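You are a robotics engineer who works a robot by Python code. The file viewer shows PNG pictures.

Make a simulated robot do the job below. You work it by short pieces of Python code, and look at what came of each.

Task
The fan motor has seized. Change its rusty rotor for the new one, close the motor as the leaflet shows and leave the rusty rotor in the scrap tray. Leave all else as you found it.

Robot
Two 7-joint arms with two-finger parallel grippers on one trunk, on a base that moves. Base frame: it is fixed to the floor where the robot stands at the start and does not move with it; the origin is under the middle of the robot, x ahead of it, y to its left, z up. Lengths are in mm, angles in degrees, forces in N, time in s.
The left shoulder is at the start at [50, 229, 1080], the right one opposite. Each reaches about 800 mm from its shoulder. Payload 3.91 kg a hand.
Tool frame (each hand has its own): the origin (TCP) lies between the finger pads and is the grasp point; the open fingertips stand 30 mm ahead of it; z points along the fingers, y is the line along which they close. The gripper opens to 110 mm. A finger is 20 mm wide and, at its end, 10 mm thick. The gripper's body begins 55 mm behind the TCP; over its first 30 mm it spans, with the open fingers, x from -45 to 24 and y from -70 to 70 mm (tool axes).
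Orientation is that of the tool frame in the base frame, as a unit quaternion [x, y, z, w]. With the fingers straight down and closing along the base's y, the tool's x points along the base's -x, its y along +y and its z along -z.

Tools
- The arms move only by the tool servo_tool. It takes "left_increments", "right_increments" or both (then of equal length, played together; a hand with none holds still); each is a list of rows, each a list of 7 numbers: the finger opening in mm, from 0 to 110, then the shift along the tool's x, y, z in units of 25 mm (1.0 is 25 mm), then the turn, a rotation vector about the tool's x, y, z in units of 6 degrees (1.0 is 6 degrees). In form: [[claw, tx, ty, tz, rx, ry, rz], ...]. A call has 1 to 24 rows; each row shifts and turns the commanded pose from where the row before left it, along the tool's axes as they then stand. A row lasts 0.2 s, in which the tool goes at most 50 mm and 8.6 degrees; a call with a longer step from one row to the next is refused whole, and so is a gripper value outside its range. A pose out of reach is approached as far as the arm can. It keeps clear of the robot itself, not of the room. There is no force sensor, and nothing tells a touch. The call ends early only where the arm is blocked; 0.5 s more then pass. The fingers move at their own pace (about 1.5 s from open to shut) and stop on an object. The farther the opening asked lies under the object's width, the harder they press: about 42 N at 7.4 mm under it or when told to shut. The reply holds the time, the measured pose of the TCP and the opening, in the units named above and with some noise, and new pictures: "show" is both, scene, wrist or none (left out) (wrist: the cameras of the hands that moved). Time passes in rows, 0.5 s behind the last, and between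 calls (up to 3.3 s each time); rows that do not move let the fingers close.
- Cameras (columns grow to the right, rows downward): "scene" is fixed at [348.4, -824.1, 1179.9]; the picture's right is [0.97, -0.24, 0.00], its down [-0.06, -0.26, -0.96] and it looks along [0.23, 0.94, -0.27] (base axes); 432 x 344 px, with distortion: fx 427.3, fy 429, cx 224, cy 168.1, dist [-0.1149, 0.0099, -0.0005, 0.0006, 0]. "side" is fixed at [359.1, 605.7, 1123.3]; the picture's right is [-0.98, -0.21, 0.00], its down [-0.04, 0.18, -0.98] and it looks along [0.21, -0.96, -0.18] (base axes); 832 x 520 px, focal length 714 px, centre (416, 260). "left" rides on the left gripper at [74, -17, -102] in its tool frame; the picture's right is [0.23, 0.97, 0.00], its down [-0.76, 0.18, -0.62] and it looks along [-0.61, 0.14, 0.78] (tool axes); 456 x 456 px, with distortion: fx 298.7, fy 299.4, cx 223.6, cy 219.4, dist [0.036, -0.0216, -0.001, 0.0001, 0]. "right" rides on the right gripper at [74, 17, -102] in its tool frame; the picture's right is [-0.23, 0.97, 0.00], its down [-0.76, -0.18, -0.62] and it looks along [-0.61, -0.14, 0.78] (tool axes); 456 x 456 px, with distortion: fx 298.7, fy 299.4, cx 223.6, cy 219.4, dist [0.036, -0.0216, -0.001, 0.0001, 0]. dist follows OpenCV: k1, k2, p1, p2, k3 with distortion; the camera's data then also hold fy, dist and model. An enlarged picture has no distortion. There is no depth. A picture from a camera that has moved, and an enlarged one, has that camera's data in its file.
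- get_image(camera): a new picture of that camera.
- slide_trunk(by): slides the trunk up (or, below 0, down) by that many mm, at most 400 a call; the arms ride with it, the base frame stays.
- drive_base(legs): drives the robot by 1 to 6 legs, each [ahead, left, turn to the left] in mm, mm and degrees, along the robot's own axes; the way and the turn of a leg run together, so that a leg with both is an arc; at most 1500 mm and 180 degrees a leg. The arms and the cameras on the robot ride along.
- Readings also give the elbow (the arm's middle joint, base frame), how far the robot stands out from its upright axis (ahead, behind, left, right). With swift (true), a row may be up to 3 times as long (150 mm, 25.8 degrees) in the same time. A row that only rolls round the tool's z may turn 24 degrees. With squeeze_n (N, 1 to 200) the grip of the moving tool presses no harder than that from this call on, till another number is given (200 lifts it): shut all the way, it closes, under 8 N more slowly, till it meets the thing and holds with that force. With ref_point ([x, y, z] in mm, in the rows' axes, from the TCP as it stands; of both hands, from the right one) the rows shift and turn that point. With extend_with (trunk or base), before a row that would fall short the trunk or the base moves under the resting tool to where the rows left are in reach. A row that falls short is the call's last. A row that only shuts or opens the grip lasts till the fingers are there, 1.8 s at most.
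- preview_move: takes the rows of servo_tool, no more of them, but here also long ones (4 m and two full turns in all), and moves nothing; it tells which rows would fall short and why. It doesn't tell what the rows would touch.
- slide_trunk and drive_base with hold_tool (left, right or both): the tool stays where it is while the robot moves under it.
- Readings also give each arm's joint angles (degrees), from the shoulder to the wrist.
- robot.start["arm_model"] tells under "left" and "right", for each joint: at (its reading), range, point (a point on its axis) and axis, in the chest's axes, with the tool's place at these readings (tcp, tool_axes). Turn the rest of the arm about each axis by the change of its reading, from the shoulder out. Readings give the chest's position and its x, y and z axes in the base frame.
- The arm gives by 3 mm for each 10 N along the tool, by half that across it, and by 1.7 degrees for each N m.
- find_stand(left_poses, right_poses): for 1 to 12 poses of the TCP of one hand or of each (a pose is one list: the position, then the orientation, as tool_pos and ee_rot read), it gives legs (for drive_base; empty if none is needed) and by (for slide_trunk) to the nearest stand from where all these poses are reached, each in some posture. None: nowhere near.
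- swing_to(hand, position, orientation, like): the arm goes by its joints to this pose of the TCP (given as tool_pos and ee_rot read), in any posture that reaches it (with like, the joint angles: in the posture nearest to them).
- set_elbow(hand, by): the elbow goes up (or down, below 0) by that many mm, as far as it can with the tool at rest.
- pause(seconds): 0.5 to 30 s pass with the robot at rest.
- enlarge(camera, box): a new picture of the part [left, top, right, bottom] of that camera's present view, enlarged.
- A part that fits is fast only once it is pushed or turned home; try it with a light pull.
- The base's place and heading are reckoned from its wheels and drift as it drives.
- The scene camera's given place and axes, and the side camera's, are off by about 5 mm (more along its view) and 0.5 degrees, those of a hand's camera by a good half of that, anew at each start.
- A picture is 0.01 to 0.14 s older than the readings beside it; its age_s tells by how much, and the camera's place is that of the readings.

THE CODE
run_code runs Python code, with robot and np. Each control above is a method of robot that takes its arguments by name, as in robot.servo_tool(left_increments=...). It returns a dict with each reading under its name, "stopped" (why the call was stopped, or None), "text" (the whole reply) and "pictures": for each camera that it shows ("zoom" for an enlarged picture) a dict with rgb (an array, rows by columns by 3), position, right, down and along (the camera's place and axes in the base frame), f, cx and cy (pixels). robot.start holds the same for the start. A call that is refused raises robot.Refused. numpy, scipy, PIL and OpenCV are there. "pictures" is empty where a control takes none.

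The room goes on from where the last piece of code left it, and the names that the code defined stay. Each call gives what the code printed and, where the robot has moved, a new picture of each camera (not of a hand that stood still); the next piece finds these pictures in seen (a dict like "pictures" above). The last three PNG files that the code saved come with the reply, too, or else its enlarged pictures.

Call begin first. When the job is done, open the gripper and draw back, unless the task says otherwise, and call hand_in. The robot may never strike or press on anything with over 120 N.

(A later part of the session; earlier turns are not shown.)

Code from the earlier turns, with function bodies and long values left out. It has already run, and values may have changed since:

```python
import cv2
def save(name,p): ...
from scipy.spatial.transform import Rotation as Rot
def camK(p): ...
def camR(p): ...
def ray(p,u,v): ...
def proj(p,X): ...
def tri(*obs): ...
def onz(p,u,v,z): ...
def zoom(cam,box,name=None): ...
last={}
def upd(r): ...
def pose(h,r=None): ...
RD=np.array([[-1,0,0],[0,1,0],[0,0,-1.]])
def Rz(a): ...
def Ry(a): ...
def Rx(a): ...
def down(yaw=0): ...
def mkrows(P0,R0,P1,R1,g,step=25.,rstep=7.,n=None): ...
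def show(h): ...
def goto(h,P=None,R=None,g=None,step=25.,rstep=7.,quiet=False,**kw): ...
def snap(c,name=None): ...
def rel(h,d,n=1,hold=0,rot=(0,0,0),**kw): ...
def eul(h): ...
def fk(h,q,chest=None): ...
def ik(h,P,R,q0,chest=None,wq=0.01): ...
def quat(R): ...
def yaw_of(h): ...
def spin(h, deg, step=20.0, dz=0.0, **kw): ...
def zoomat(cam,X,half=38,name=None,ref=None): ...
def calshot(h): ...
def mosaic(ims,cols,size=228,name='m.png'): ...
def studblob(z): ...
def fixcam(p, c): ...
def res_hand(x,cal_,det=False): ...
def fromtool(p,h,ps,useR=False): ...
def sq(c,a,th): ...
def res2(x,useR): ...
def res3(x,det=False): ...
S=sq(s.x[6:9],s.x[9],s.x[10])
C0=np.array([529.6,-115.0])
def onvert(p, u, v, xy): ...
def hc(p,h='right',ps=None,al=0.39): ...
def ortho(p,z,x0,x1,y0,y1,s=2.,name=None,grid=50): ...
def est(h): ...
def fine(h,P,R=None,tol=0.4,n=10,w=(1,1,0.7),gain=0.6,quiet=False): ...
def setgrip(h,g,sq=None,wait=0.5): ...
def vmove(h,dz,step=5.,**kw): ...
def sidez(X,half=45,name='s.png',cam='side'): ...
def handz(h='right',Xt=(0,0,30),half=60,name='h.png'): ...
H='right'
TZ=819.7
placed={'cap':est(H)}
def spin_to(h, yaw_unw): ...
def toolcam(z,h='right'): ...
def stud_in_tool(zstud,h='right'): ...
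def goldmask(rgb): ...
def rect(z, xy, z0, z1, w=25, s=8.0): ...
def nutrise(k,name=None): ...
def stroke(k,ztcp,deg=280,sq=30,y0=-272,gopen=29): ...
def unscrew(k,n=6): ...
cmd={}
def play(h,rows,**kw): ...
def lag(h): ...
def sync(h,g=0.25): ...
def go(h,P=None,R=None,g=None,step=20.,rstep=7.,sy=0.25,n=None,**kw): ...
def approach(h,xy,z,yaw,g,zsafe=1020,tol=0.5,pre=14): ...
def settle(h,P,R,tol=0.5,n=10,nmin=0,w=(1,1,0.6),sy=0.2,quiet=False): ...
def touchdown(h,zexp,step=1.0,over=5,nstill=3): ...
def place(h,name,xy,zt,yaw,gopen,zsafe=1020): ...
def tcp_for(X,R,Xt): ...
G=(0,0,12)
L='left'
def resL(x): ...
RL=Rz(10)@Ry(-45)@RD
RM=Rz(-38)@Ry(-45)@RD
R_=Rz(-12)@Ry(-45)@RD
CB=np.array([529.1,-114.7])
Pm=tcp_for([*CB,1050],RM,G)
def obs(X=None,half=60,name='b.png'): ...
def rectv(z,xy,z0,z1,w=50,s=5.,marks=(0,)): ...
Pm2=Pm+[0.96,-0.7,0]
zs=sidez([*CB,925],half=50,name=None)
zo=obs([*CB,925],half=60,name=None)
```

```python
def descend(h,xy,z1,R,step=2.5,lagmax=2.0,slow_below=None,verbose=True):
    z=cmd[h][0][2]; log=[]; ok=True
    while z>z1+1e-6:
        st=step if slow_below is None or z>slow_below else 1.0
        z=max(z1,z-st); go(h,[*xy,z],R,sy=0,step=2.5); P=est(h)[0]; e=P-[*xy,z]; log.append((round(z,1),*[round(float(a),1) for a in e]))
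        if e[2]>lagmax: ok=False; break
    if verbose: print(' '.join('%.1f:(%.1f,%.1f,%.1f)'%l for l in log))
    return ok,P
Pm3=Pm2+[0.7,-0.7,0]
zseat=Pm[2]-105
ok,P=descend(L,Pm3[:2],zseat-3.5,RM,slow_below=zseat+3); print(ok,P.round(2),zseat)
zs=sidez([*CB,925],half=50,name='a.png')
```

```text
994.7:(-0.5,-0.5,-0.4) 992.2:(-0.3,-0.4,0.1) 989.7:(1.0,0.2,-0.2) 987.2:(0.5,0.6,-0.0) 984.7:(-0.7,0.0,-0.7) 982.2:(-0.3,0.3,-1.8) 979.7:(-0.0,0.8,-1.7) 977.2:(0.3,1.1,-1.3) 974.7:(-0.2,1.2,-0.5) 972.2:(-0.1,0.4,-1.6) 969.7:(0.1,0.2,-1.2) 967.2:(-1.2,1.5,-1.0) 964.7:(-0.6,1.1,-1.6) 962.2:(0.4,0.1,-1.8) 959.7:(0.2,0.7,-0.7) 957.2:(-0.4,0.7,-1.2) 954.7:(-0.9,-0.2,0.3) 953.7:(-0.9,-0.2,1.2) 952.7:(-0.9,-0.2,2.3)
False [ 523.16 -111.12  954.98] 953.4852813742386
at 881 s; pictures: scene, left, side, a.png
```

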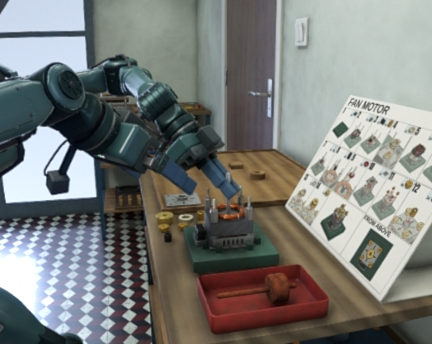

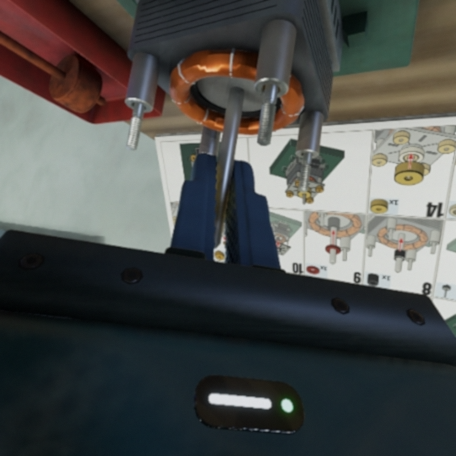

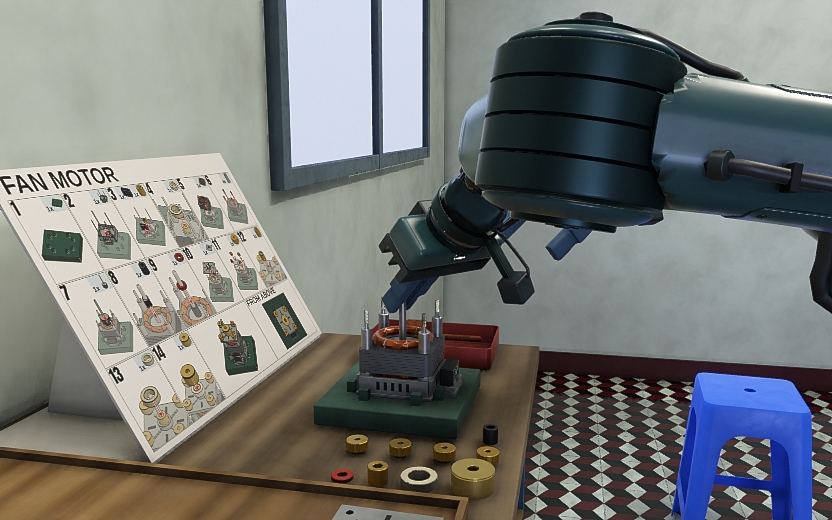

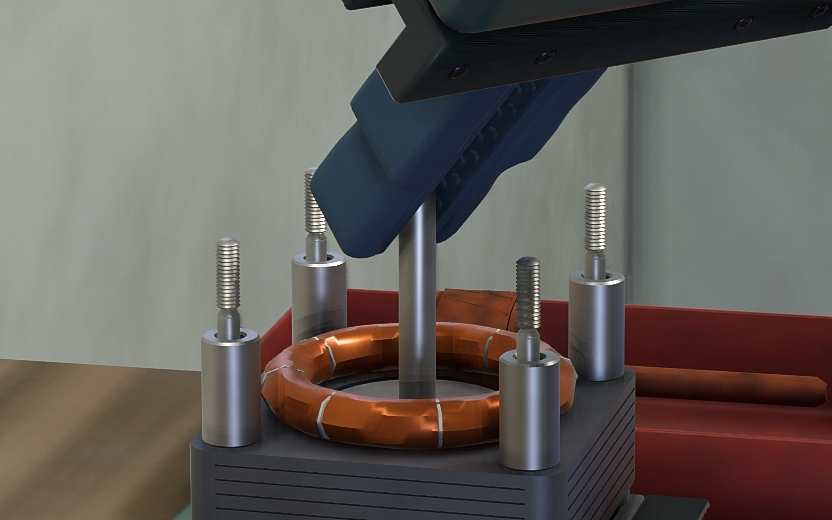

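```python
go(L,[*P[:2],P[2]-0.3],RM,sy=0); setgrip(L,24,wait=1)
go(L,[*P[:2],P[2]+25],RM,step=6,sy=0.2); go(L,[*P[:2],P[2]+80],RM,step=15,sy=0.3)
go(L,[450,60,1100],Rz(-15)@Ry(-30)@RD,sy=0.3); go(L,[340,300,1140],down(15),g=110,sy=0.3); show(L)
zs=sidez([*CB,930],half=50,name='a.png'); zo=obs([*CB,930],half=60,name=None)
save('b.png',np.hstack([rectv(zs,C0,885,980,w=45,s=6),rectv(zo,C0,885,980,w=45,s=6,marks=(1.2,))]))
```

```text
gap 24.2 pos [523.5, -110.0, 952.8]
left [ 342.2  302.2 1141.3] yaw,py,rx [14.82  0.04  0.34] gap 109.8 q [136.0, 63.4, -96.6, 108.1, -57.9, 115.7, -114.3] el [162.3, 497.8, 1191.4] chest [-0.8, 0.6, 1079.6]
at 891 s; pictures: scene, left, side, a.png, b.png
```

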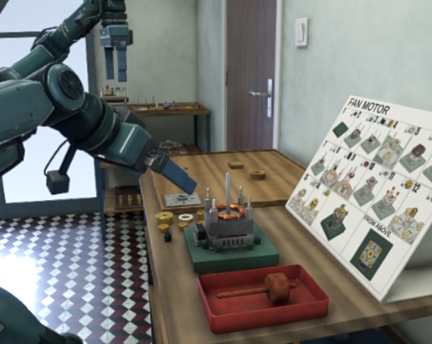

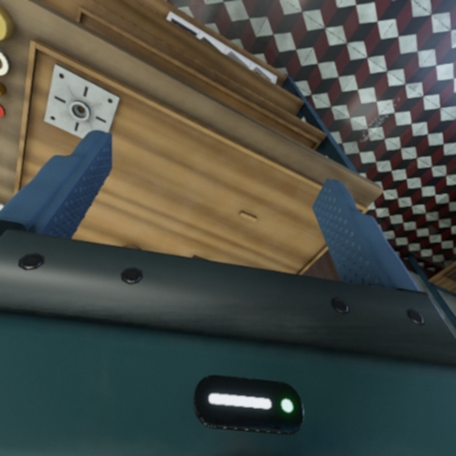

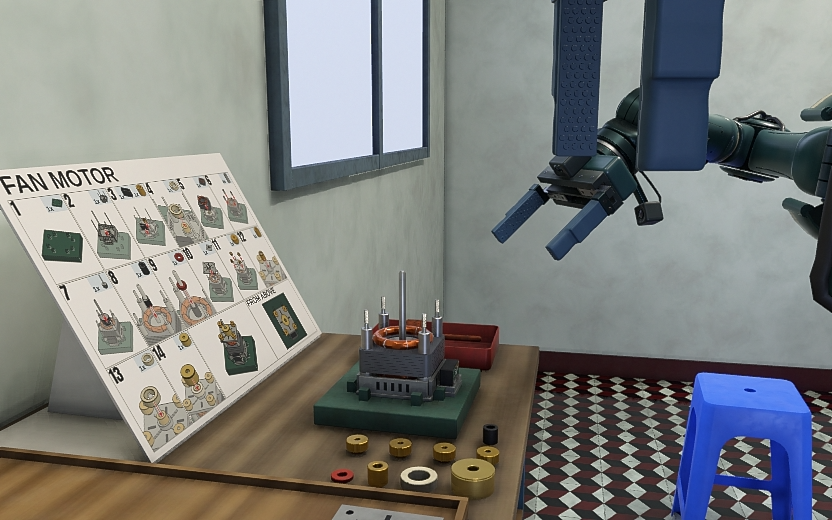

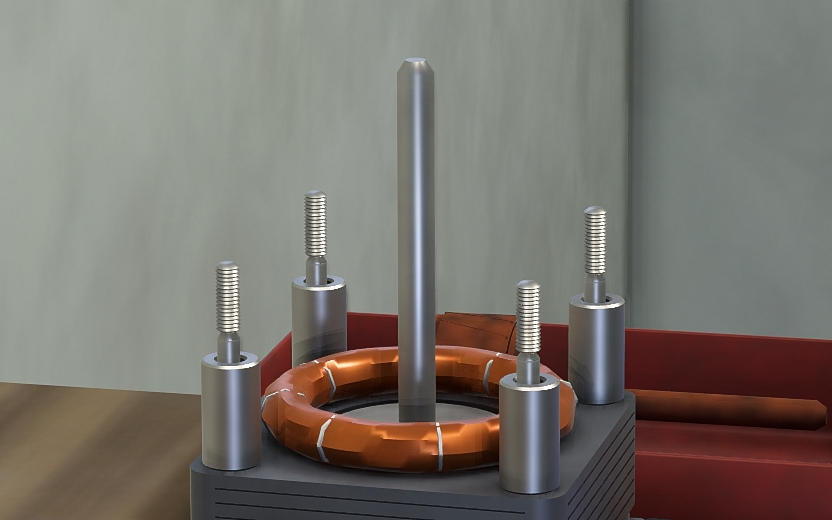

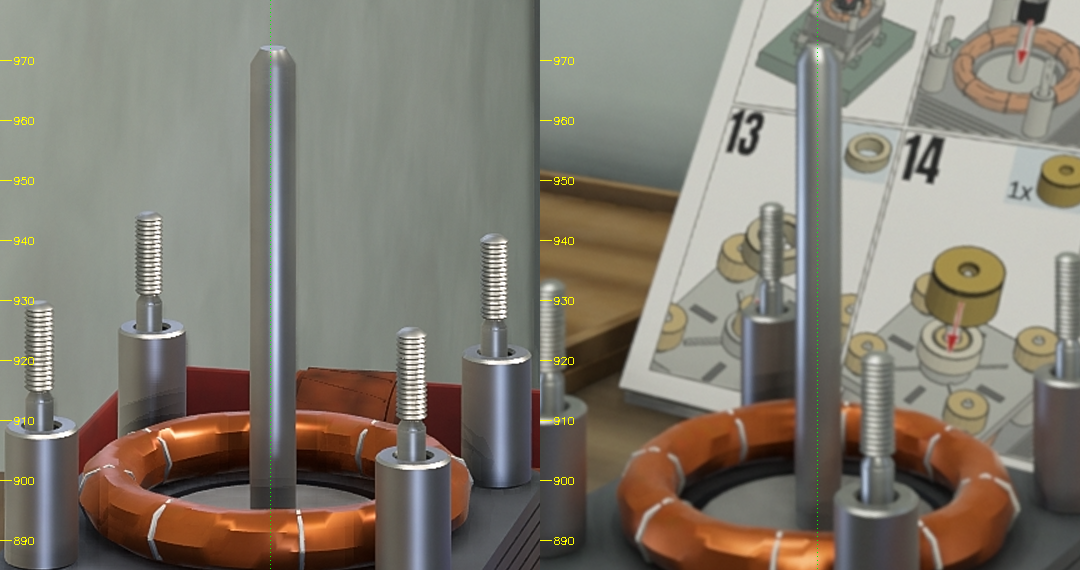

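```python
def circfit(z,zc,xy0,radii,rng=3.,arc=None):
    img=cv2.GaussianBlur(z['rgb'].astype(np.float32),(0,0),1.0)
    th=np.radians(np.arange(0,360,6.) if arc is None else np.array(arc,float)); u=np.c_[np.cos(th),np.sin(th),0*th]
    def score(c):
        s=0
        for r in radii:
            v=[]
            for dr in(-0.3,0.3):
                uv=proj(z,np.r_[c,zc]+u*(r+dr)).astype(np.float32); v.append(cv2.remap(img,uv[None,:,0],uv[None,:,1],cv2.INTER_LINEAR)[0])
            s+=np.sqrt(np.linalg.norm(v[0]-v[1],axis=1)).mean()
        return s
    best=np.array(xy0,float)
    for st,rg in((0.4,rng),(0.1,0.4)):
        g=np.arange(-rg,rg+1e-6,st); cs=[best+[a,b] for a in g for b in g]; best=cs[int(np.argmax([score(c) for c in cs]))]
    im=z['rgb'].copy()
    for r in radii:
        for p_ in proj(z,np.r_[best,zc]+u*r): cv2.circle(im,(int(round(p_[0])),int(round(p_[1]))),1,(0,255,0),-1)
    save('f.png',im); return best
def look(zc,xy0,radii,half=45,h='right',**kw):
    p=snap(h); z=hc(zoomat(h,[*xy0,zc],half=half,ref=p),h); c=circfit(z,zc,xy0,radii,**kw); print('seen',c.round(2),'rel to hand',(c-est(h)[0][:2]).round(2)); return c
SX=np.array([529.15,-115.1])
go(H,[440,-150,1030],down(-2),g=26,sy=0.4); show(H)
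xy=placed['sleeve'][0][:2]
approach(H,xy,861.2,-2,26); c=look(TZ+15.5,xy,[7.3,4.7]); show(H)
```

```text
right [ 441.4 -151.4 1031. ] yaw,py,rx [-2.06  0.23 -0.11] gap 25.8 q [108.4, 38.2, -88.2, 99.9, -73.1, 100.6, -114.5] el [290.4, -404.2, 1162.1] chest [-0.1, -1.0, 1078.1]
settle 0 [-0.37  0.26  0.35] cmd [-0.09  0.06  0.09]
seen [425.11 -45.76] rel to hand [ 0.57 -1.46]
right [425.  -44.  861.1] yaw,py,rx [-1.6  -0.    0.11] gap 25.8 q [92.2, 22.8, -98.2, 100.9, -89.3, 82.3, -100.4] el [342.4, -330.7, 1088.0] chest [0.4, -0.9, 1081.3]
at 901 s; pictures: scene, right, side, f.png
```

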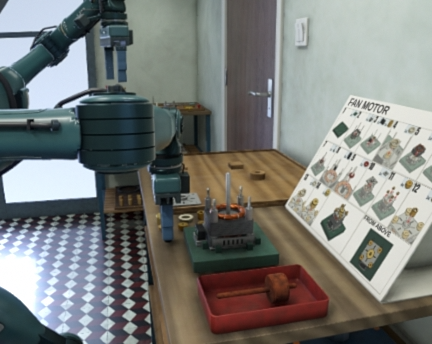

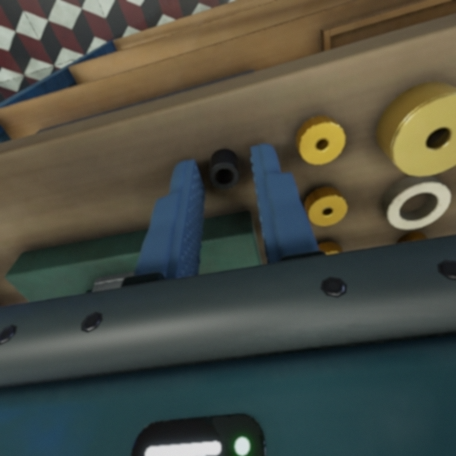

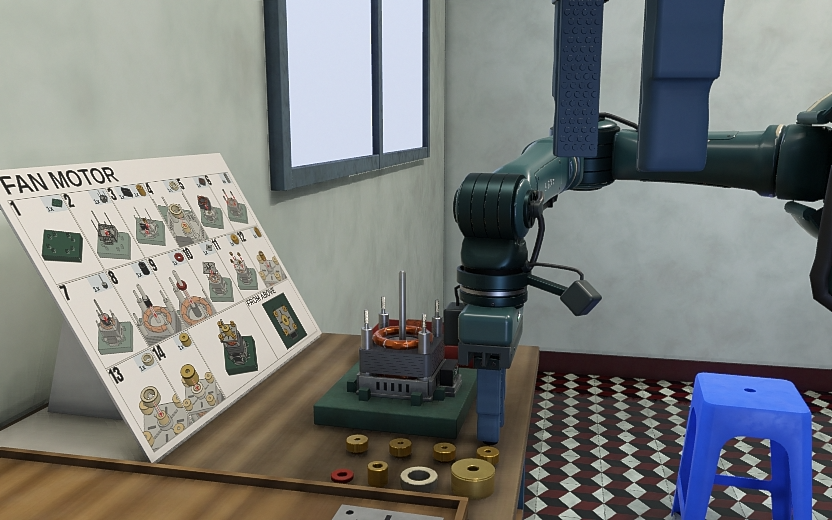

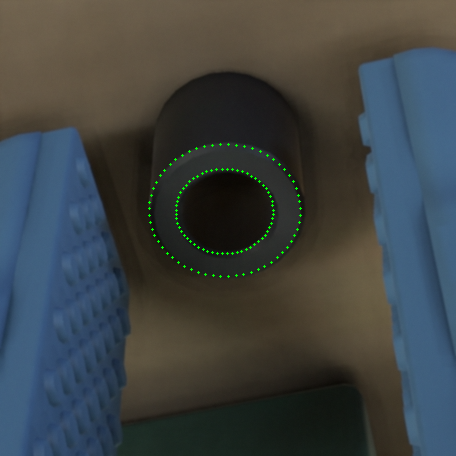

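```python
R0=down(-2)
def pick(c,z,sq,R,zsafe=1025,tol=0.5):
    go(H,[*c,z],R); settle(H,[*c,z],R,tol=tol,w=(1,1,0.8))
    setgrip(H,0,sq=sq,wait=0.7); Pg=est(H)[0]; print('grasp',Pg.round(2),'bottom below TCP',round(Pg[2]-TZ,2))
    go(H,[*c,z+20],R,step=5,sy=0); go(H,[*c,zsafe],R,sy=0.3); print('gap',last['right_finger_gap']); return Pg
Pg=pick(c,861.2,16,R0); offz=Pg[2]-TZ
go(H,[*SX,1030],R0,sy=0.3); zt=972+3+offz; go(H,[*SX,zt],R0,step=6); settle(H,[*SX,zt],R0,nmin=2)
P=est(H)[0]; c=look(P[2]-offz+15.5,P[:2],[7.3,4.7])
zs=sidez([*SX,975],half=44,name=None); save('a.png',rectv(zs,SX,955,1000,w=25,s=10))
```

```text
settle: held up, stop
settle 3 [-0.22  0.36  1.16] cmd [-0.04  0.07  0.51]
gap 14.2 pos [424.4, -45.0, 862.9]
grasp [424.95 -45.27 862.31] bottom below TCP 42.61
gap 14.2
settle 10 [ 0.14 -0.01 -0.06] cmd [ 0.03 -0.   -0.29]
seen [ 528.99 -115.31] rel to hand [-0.3 -0.2]
at 916 s; pictures: scene, right, side, f.png, a.png
```

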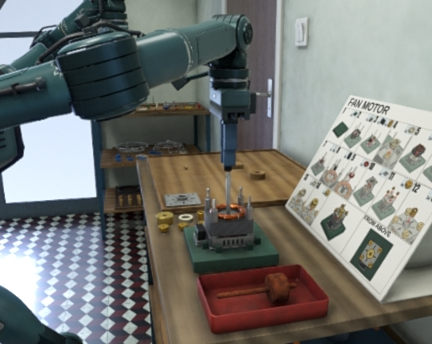

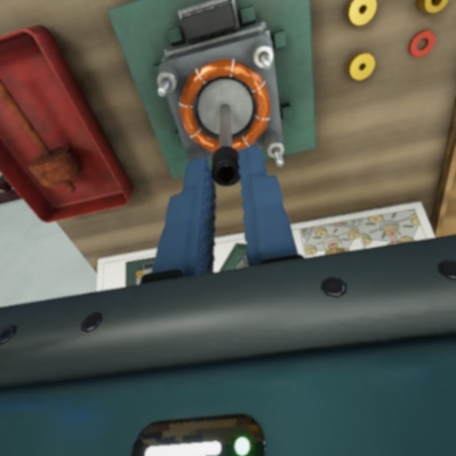

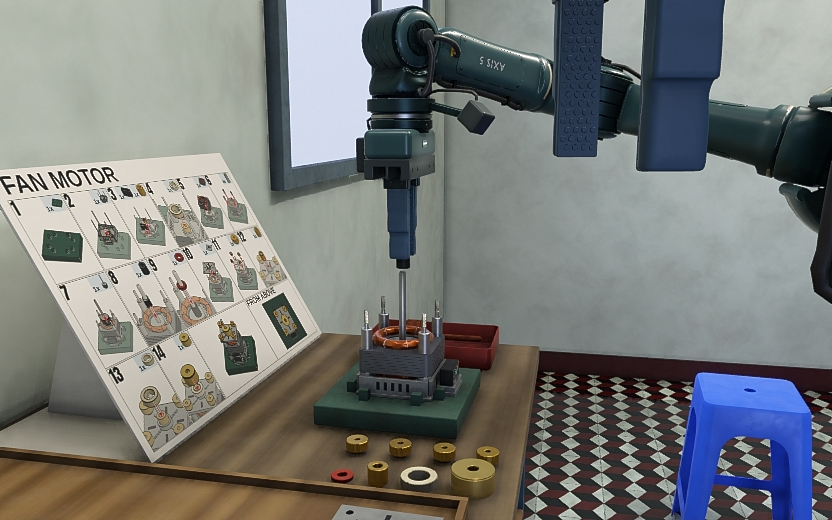

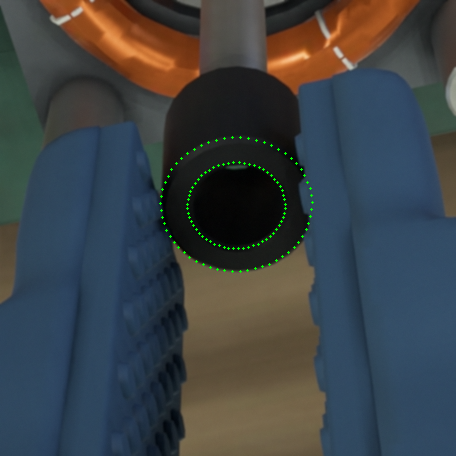

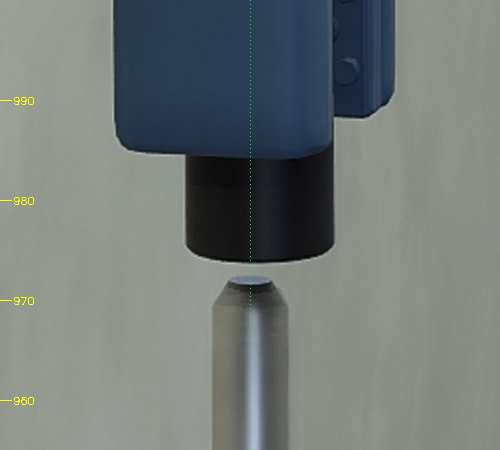

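```python
xy=np.array([530.0,-115.0]); go(H,[*xy,zt],R0,sy=0); settle(H,[*xy,zt],R0,tol=0.6,sy=0.1)
ok,P=descend(H,xy,zt-10,R0,step=2)
if ok:
    ok,P=descend(H,(xy+SX)/2,893+offz-3.5,R0,step=5,slow_below=893+offz+6)
print(ok,P.round(2),893+offz); sidez([*SX,915],name='a.png'); handz();
```

```text
settle 10 [-0.87 -1.08 -0.49] cmd [-0.09 -0.11 -0.36]
1015.2:(-0.3,-0.2,-0.9) 1013.2:(0.4,0.6,-0.7) 1011.2:(-0.2,-0.1,-0.9) 1009.2:(0.3,-0.2,-1.4) 1007.6:(0.3,1.3,-0.1)
1002.6:(-0.0,0.8,-0.3) 997.6:(0.9,0.6,-0.6) 992.6:(0.4,0.7,-0.2) 987.6:(0.8,-0.8,-0.2) 982.6:(-0.5,0.7,0.7) 977.6:(-0.5,0.2,0.3) 972.6:(0.1,1.5,-1.0) 967.6:(1.1,1.4,-0.3) 962.6:(1.1,1.2,-0.2) 957.6:(0.1,0.4,0.1) 952.6:(0.6,0.9,-0.4) 947.6:(0.8,1.2,0.1) 942.6:(0.3,0.3,0.0) 937.6:(0.2,1.0,0.5) 936.6:(0.5,1.1,-0.0) 935.6:(0.7,1.3,0.1) 934.6:(0.8,1.2,1.0) 933.6:(0.9,1.2,1.9) 932.6:(1.0,1.2,2.9)
False [ 530.56 -113.86  935.56] 935.6125131744707
at 936 s; pictures: scene, right, side, a.png, h.png
```

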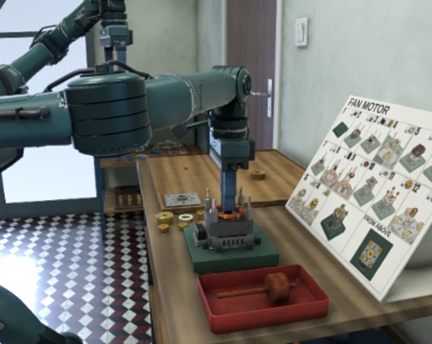

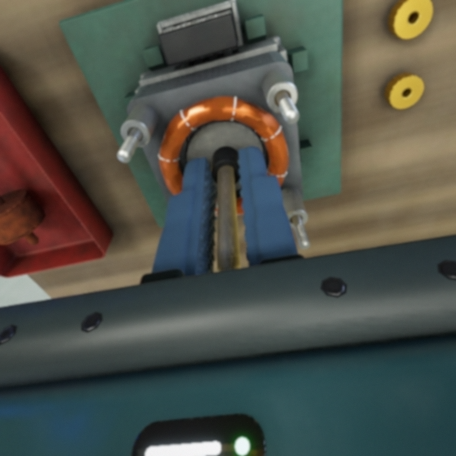

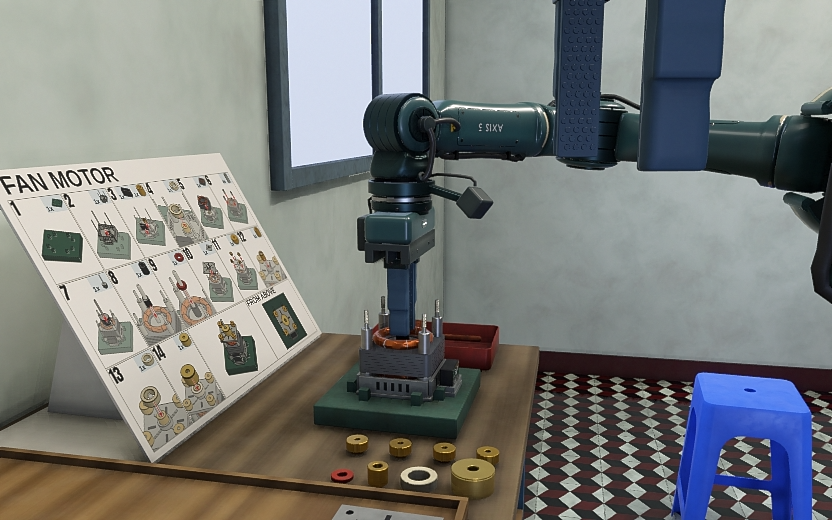

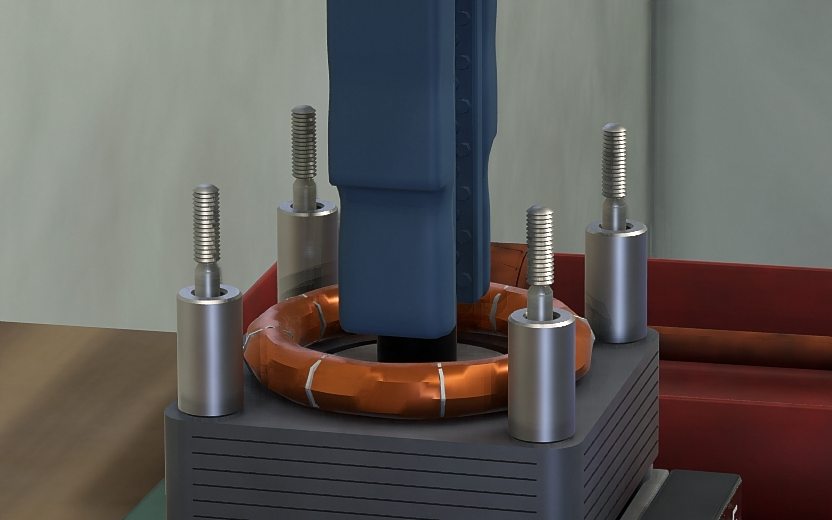

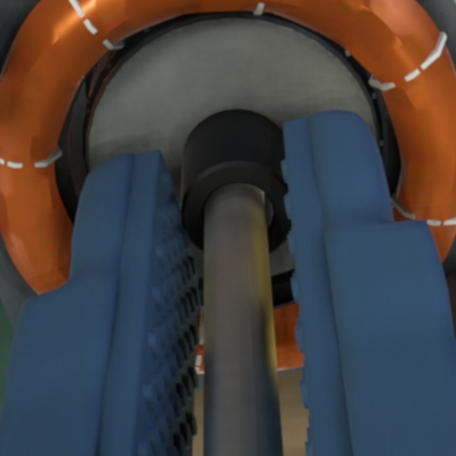

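```python
go(H,[529.0,-115.9,936.3],R0,sy=0); print(est(H)[0].round(2)); setgrip(H,21)
go(H,[529.0,-115.9,960],R0,step=6,sy=0.3); go(H,[*SX,1025],R0,step=15,sy=0.3)
zs=sidez([*SX,930],half=50,name='a.png')
xy=placed['washer'][0][:2]
approach(H,xy,853,-2,30); c=look(TZ+4,xy,[9.8,4.7]); show(H)
```

```text
[ 529.39 -115.22  935.58]
gap 21.4 pos [529.3, -115.5, 935.2]
settle 3 [-0.04 -0.31  0.32] cmd [-0.01 -0.06  0.34]
seen [543.64  54.92] rel to hand [-1.36 -0.09]
right [545.5  55.5 853.4] yaw,py,rx [-2.06  0.23  0.  ] gap 29.9 q [87.5, -6.0, -94.0, 48.4, -89.1, 85.6, -123.4] el [356.0, -178.1, 1067.4] chest [0.2, -0.1, 1082.9]
at 950 s; pictures: scene, right, side, a.png, f.png
```

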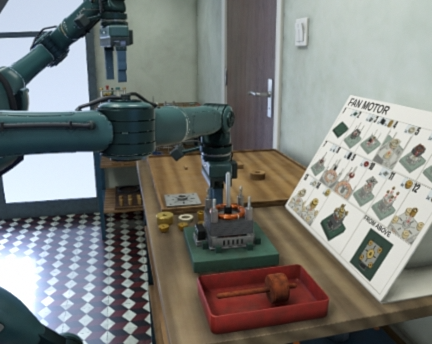

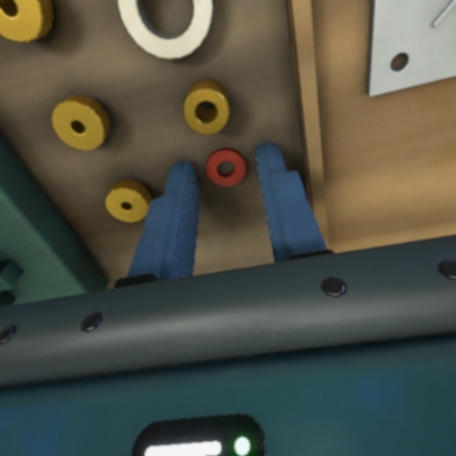

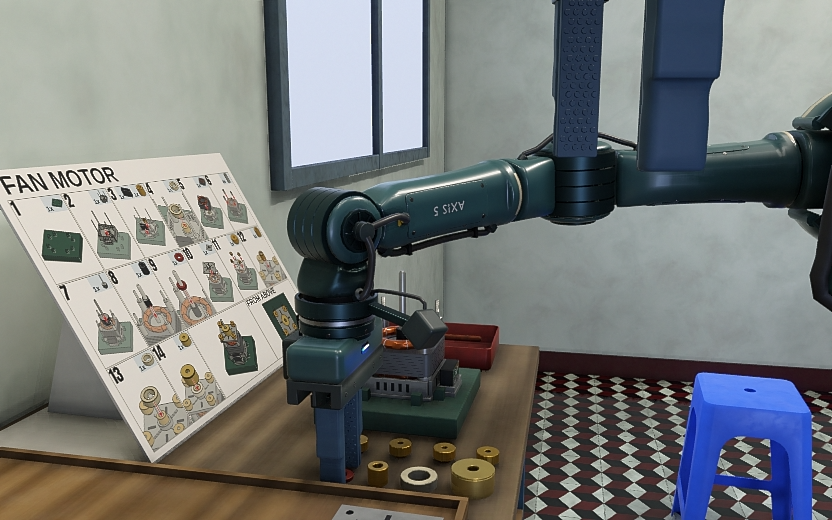

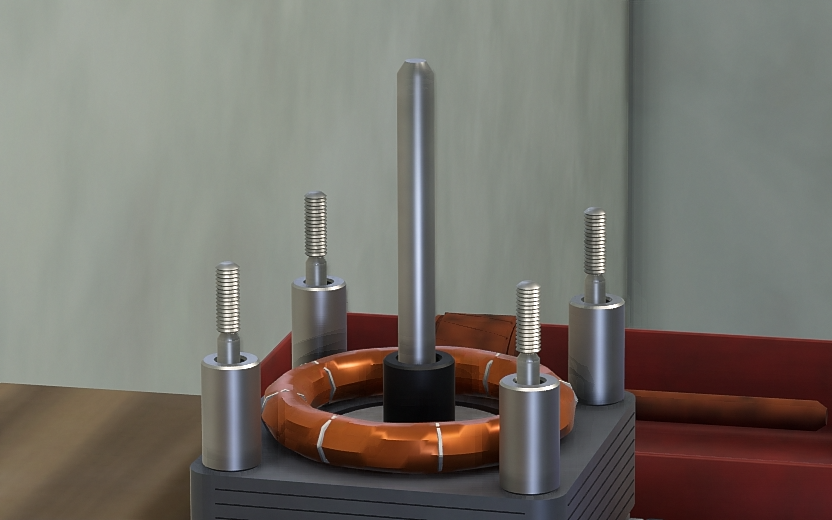

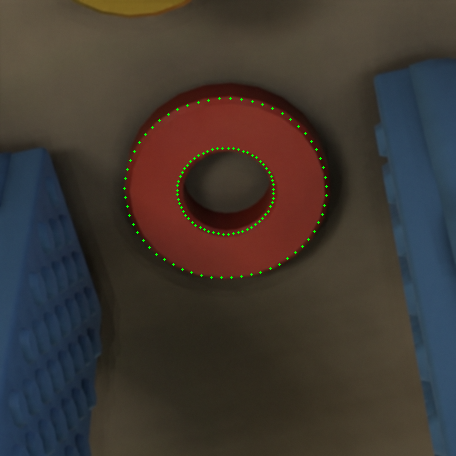

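```python
c=c+[0.3,0]
go(H,[*c,850.6],R0,step=2,sy=0)
for i in range(8):
    e=est(H)[0]-[*c,850.5]
    if e[2]<0.35 and np.linalg.norm(e[:2])<0.9: break
    go(H,[*c,850.1+0.3*(i%2)],R0,sy=0)
print(i,e.round(2))
setgrip(H,0,sq=14,wait=0.7); Pg=est(H)[0]; offz=Pg[2]-TZ; print(Pg.round(2),offz)
go(H,[*c,870],R0,step=5,sy=0); go(H,[*c,1025],R0,sy=0.3); print(last['right_finger_gap'])
go(H,[*SX,1025],R0,sy=0.3); zt=972+4+offz; go(H,[*SX,zt],R0,step=6); settle(H,[*SX,zt],R0,nmin=2)
P=est(H)[0]; c=look(P[2]-offz+3.8,P[:2],[9.8,4.7])
zs=sidez([*SX,975],half=44,name=None); save('a.png',rectv(zs,SX,955,1000,w=25,s=10))
```

```text
7 [ 0.54 -1.57 -0.23]
gap 19.1 pos [544.6, 54.4, 850.4]
[544.53  54.18 850.18] 30.48205058941312
19.1
settle 5 [ 0.06 -0.2   0.57] cmd [ 0.01 -0.04  0.39]
seen [ 528.71 -115.4 ] rel to hand [-0.5 -0.1]
at 964 s; pictures: scene, right, side, f.png, a.png
```

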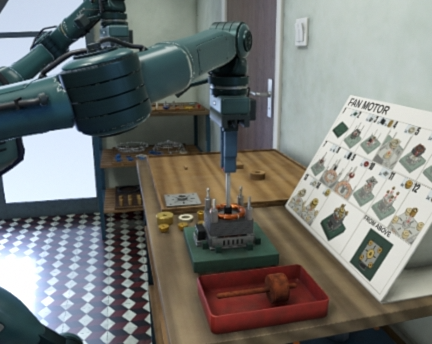

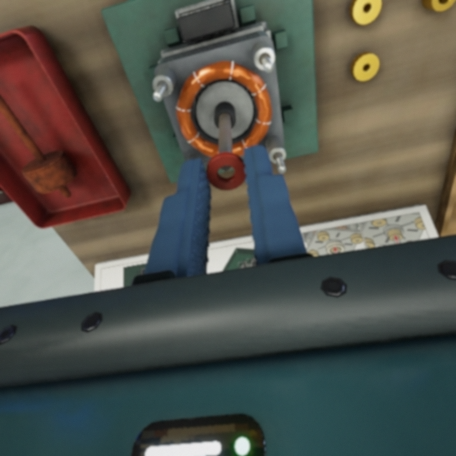

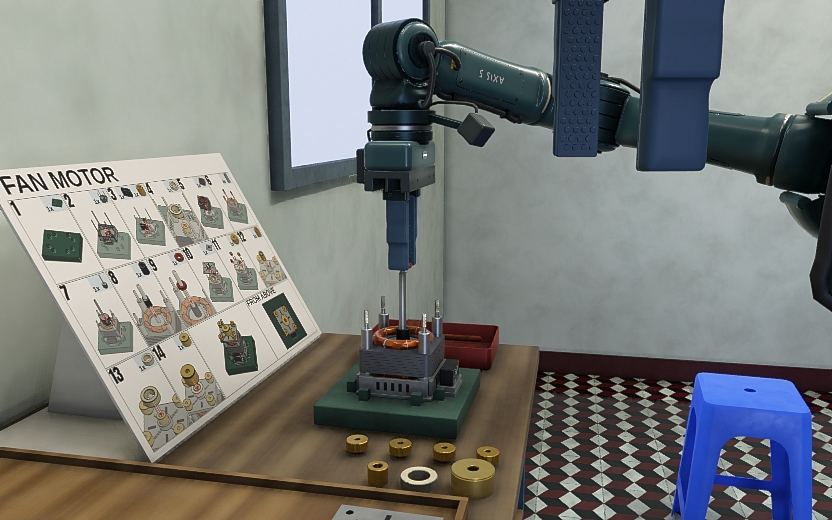

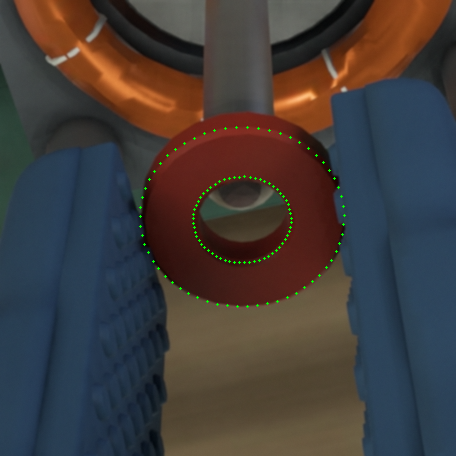

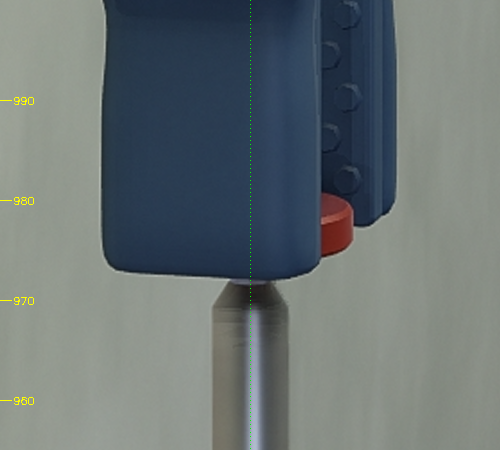

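```python
xy=np.array([529.6,-115.2])
ok,P=descend(H,xy,zt-10,R0,step=2)
if ok:
    ok,P=descend(H,xy,908.4+offz-3.5,R0,step=5,slow_below=908.4+offz+6)
print(ok,P.round(2),908.4+offz); sidez([*SX,915],name='a.png'); handz();
```

```text
1004.9:(1.4,0.3,-0.3) 1002.9:(0.2,1.0,-0.6) 1000.9:(-0.1,0.5,-0.5) 998.9:(-0.2,0.3,-0.9) 996.9:(0.3,0.6,-0.7) 996.5:(-0.7,-0.2,-0.8)
991.5:(0.3,0.6,-0.6) 986.5:(-1.0,0.0,-0.8) 981.5:(0.4,-1.6,-0.4) 976.5:(1.7,-0.4,-0.2) 971.5:(-0.1,0.2,-0.2) 966.5:(0.0,0.6,-0.4) 961.5:(-0.7,0.1,0.0) 956.5:(-0.3,0.1,0.3) 951.5:(-1.0,0.5,-1.8) 946.5:(-0.2,1.0,0.5) 941.5:(0.0,0.3,-0.4) 940.5:(0.8,1.9,-0.3) 939.5:(0.8,2.0,0.7) 938.5:(0.7,1.8,1.6) 937.5:(0.7,1.8,2.5)
False [ 530.29 -113.42  940.03] 938.8820505894131
at 977 s; pictures: scene, right, side, a.png, h.png
```

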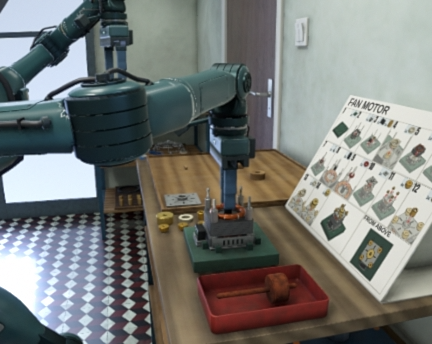

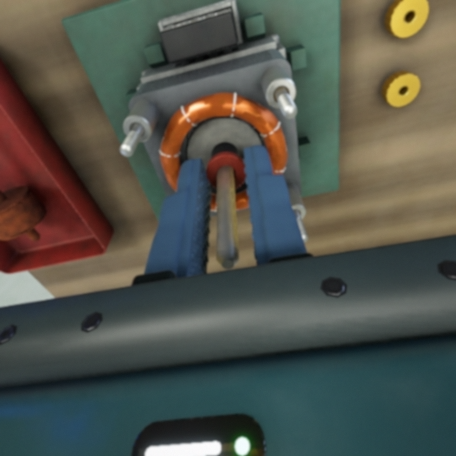

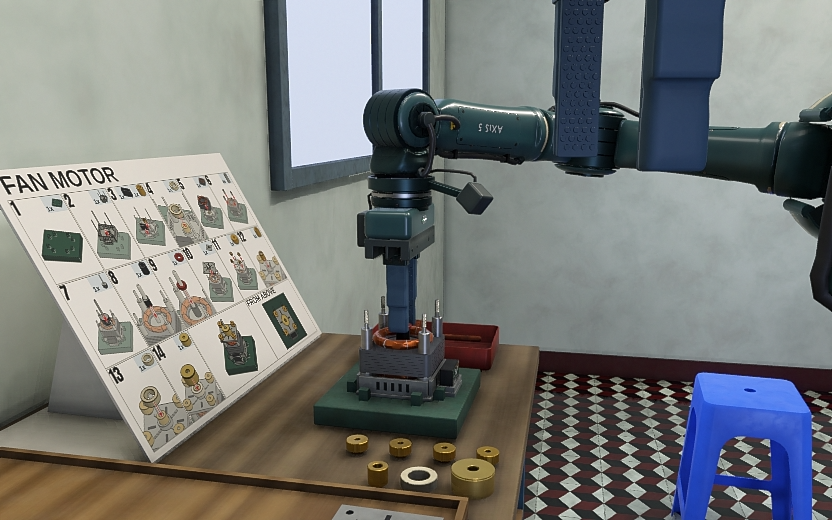

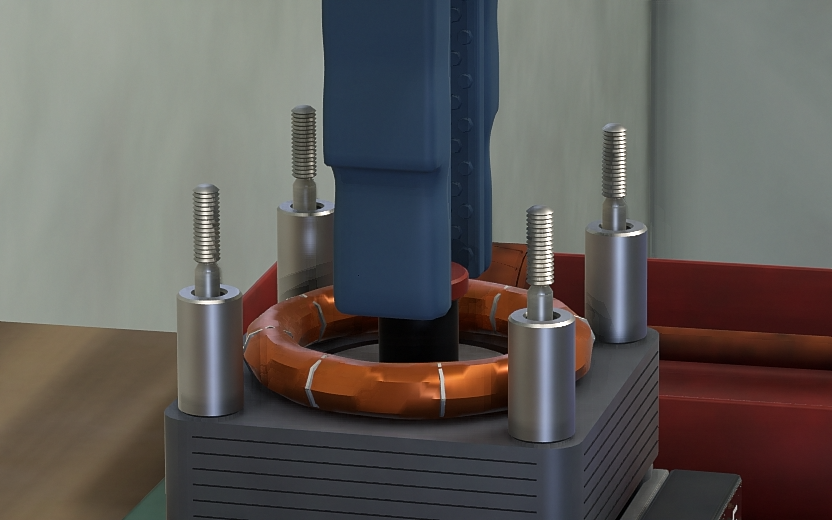

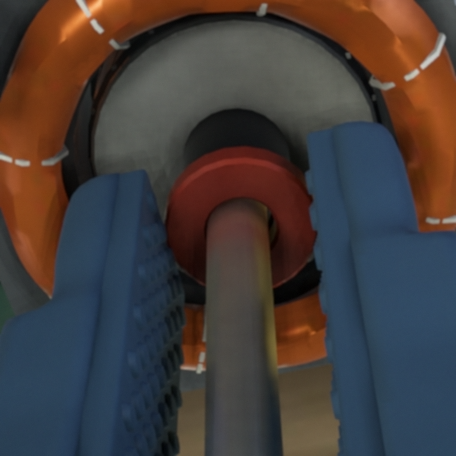

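```python
go(H,[529.4,-115.5,941.5],R0,sy=0); print(est(H)[0].round(2)); go(H,[529.4,-115.5,939.3],R0,sy=0); print(est(H)[0].round(2)); setgrip(H,28)
go(H,[529.4,-115.5,960],R0,step=6,sy=0.3); go(H,[*SX,1025],R0,step=15,sy=0.3)
go(H,[545,-115,1012],R0,g=60); upd(robot.pause(seconds=1))
zs=sidez([*C0,930],half=50,name='a.png'); p=snap(H); zh=hc(zoomat(H,[*C0,915],half=85,name='b.png',ref=p))
```

```text
[ 529.42 -114.52  941.42]
[ 530.25 -114.3   940.13]
gap 28.2 pos [528.9, -114.6, 939.1]
at 984 s; pictures: scene, right, side, a.png, b.png
```

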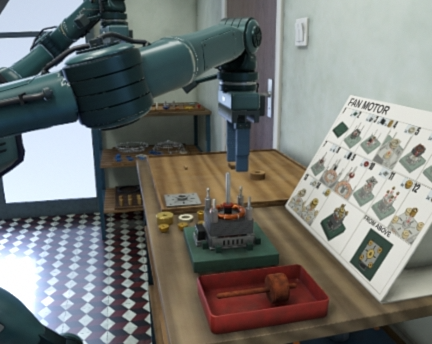

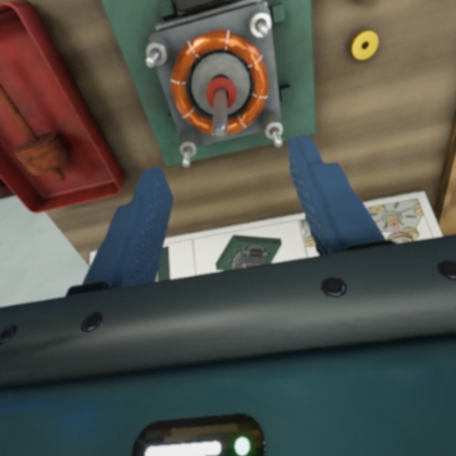

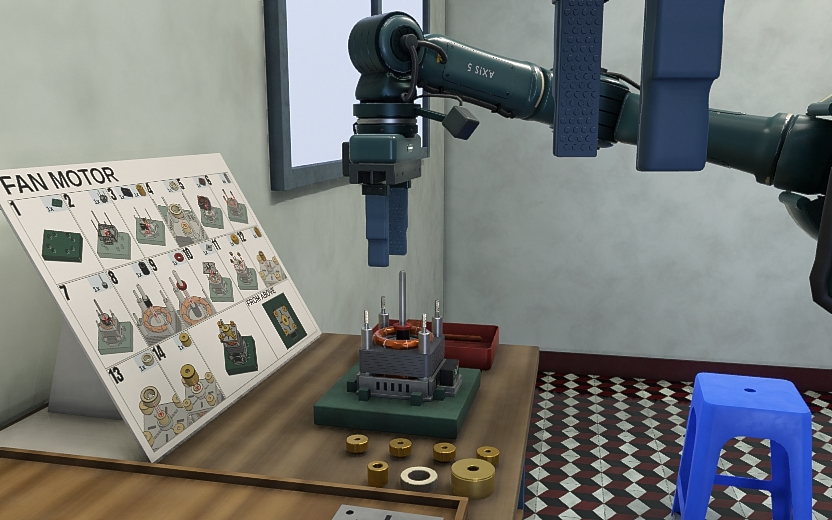

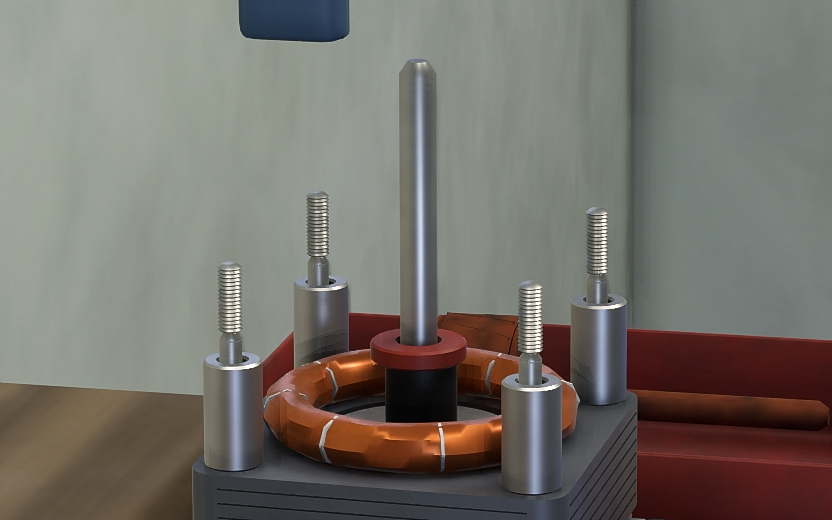

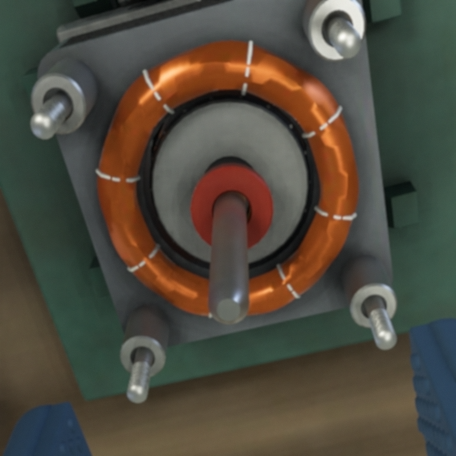

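```python
T=np.array([onz(zh,u,v,933.8) for u,v in((347,44),(386,339),(138,393),(44,126))]); print(T,T.mean(0),'tip',onz(zh,229,309,972))
print('side',[(k,onvert(zs,u,v,S[k])) for k,u,v in(('A',531,281),('B',230.5,262),('C',318,192),('D',597,208))])
go(H,[490,0,1020],R0,g=92,sy=0.3); go(H,[470,100,950],R0,sy=0.3)
Pp,Rp=placed['plate']; print(Pp,Rot.from_matrix(Rp@RD.T).as_euler('zyx',degrees=True))
go(H,[*Pp[:2],900],R0,step=15,sy=0.3); go(H,[*Pp[:2],875],R0,step=10,sy=0.3); go(H,[*Pp[:2],864],R0,step=5); settle(H,[*Pp[:2],864],R0,tol=0.8,n=5)
p=snap(H); zp=hc(zoomat(H,[*Pp[:2],833],half=110,name='a.png',ref=p))
def holes(z,c,zc,yaw=-2):
    hs=sq([*c,zc],62,yaw); out=np.array([circfit(z,zc,hs[k][:2],[3.3],rng=2.4) for k in 'ABCD'])
    cen=out.mean(0); d=out-cen; ref=np.array([sq([0,0,0],62,0)[k][:2] for k in 'ABCD'])
    ang=np.degrees(np.arctan2((ref[:,0]*d[:,1]-ref[:,1]*d[:,0]).sum(),(ref*d).sum()))
    im=z['rgb'].copy(); th=np.radians(np.arange(0,360,20))
    for o in out:
        for p_ in proj(z,np.c_[o[0]+3.3*np.cos(th),o[1]+3.3*np.sin(th),zc+0*th]): cv2.circle(im,(int(round(p_[0])),int(round(p_[1]))),1,(0,255,0),-1)
    save('f.png',im); print('holes centre',cen.round(2),'yaw',round(ang,2),'half diag',np.linalg.norm(d,axis=1).round(2)); return cen,ang
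cen,ang=holes(zp,Pp[:2],833); show(H)
```

```text
[[ 500.1  -84.1  933.8]
 [ 561.9  -86.   933.8]
 [ 559.9 -147.8  933.8]
 [ 498.1 -145.9  933.8]] [ 530.   -115.95  933.8 ] tip [ 530.  -115.5  972. ]
side [('A', (0.75, 935.47)), ('B', (0.92, 935.44)), ('C', (0.66, 935.35)), ('D', (0.37, 935.43))]
[483.87696244 160.20346042 858.74013503] [-1.93491445 -0.14167231 -0.09940949]
settle 4 [ 0.24 -0.61  0.38] cmd [ 0.05 -0.12 -0.2 ]
holes centre [483.28 159.8 ] yaw -1.69 half diag [43.55 43.41 43.55 43.55]
right [483.3 158.7 864. ] yaw,py,rx [-1.83  0.23  0.  ] gap 92.1 q [88.7, -21.2, -94.1, 42.0, -88.0, 86.7, -115.0] el [333.6, -96.2, 1071.8] chest [0.3, -1.1, 1080.0]
at 993 s; pictures: scene, right, side, a.png, f.png
```

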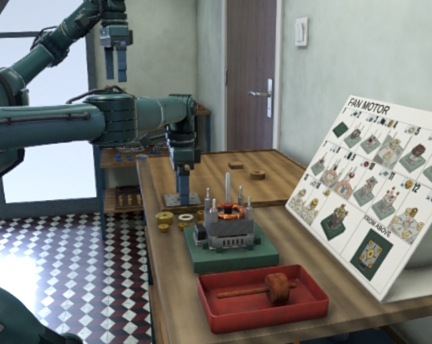

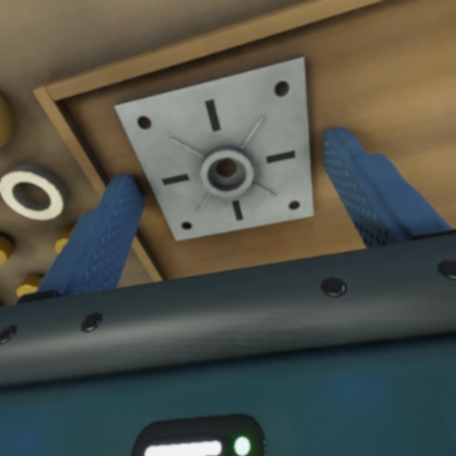

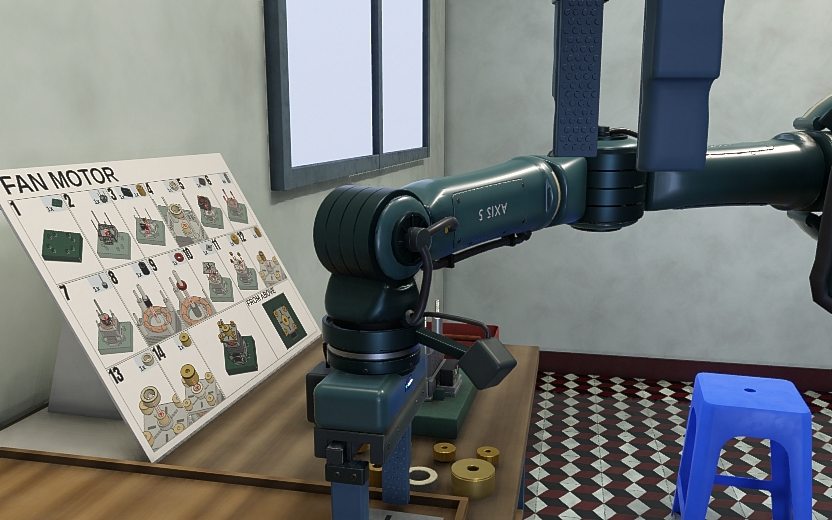

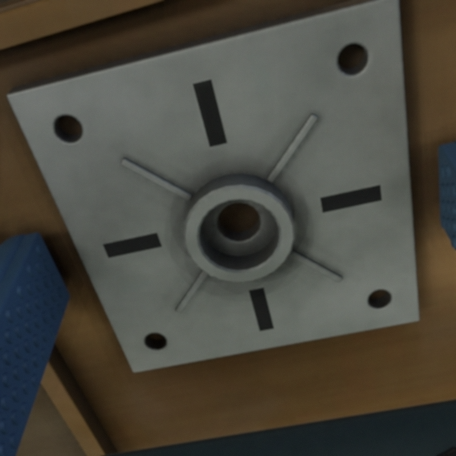

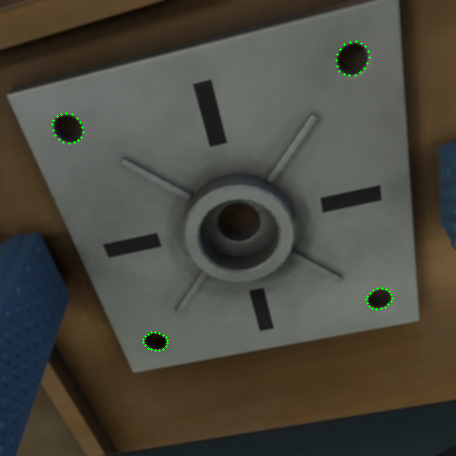

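```python
RPl=down(-1.8); c=cen+[0.3,0]
go(H,[*c,858.9],RPl,step=2.5,sy=0)
for i in range(6):
    e=est(H)[0]-[*c,858.7]
    if e[2]<0.4 and np.linalg.norm(e[:2])<0.9: break
    go(H,[*c,858.3+0.4*(i%2)],RPl,sy=0)
print(i,e.round(2))
setgrip(H,0,sq=32,wait=1); Pg=est(H)[0]; offz=Pg[2]-828.1; print(Pg.round(2),offz)
go(H,[*c,880],RPl,step=4,sy=0); go(H,[*c,910],RPl,step=10,sy=0.2); go(H,[470,100,980],RPl,step=12,sy=0.3); go(H,[490,20,1025],RPl,step=12,sy=0.3)
CS=np.array([529.4,-115.6])
go(H,[*CS,1025],RPl,step=12,sy=0.3); zt=972+5+offz; go(H,[*CS,zt],RPl,step=6); settle(H,[*CS,zt],RPl,nmin=2)
P=est(H)[0]; p=snap(H); zp=hc(zoomat(H,[*P[:2],P[2]-offz+5],half=115,ref=p)); cen,ang=holes(zp,P[:2],P[2]-offz+4.8); print('rel',(cen-P[:2]).round(2),eul(H),last['right_finger_gap'])
zs=sidez([*CS,955],half=55,name='a.png')
```

```text
5 [0.35 0.3  0.77]
gap 81.2 pos [483.8, 160.8, 858.9]
[484.01 160.09 859.45] 31.34798741852171
settle 10 [-0.17 -0.84 -0.81] cmd [-0.03 -0.17 -0.44]
holes centre [ 529.26 -116.69] yaw -1.65 half diag [43.96 43.71 44.06 43.82]
rel [ 0.02 -0.25] [-1.72  0.   -0.11] 81.2
at 1011 s; pictures: scene, right, side, f.png, a.png
```

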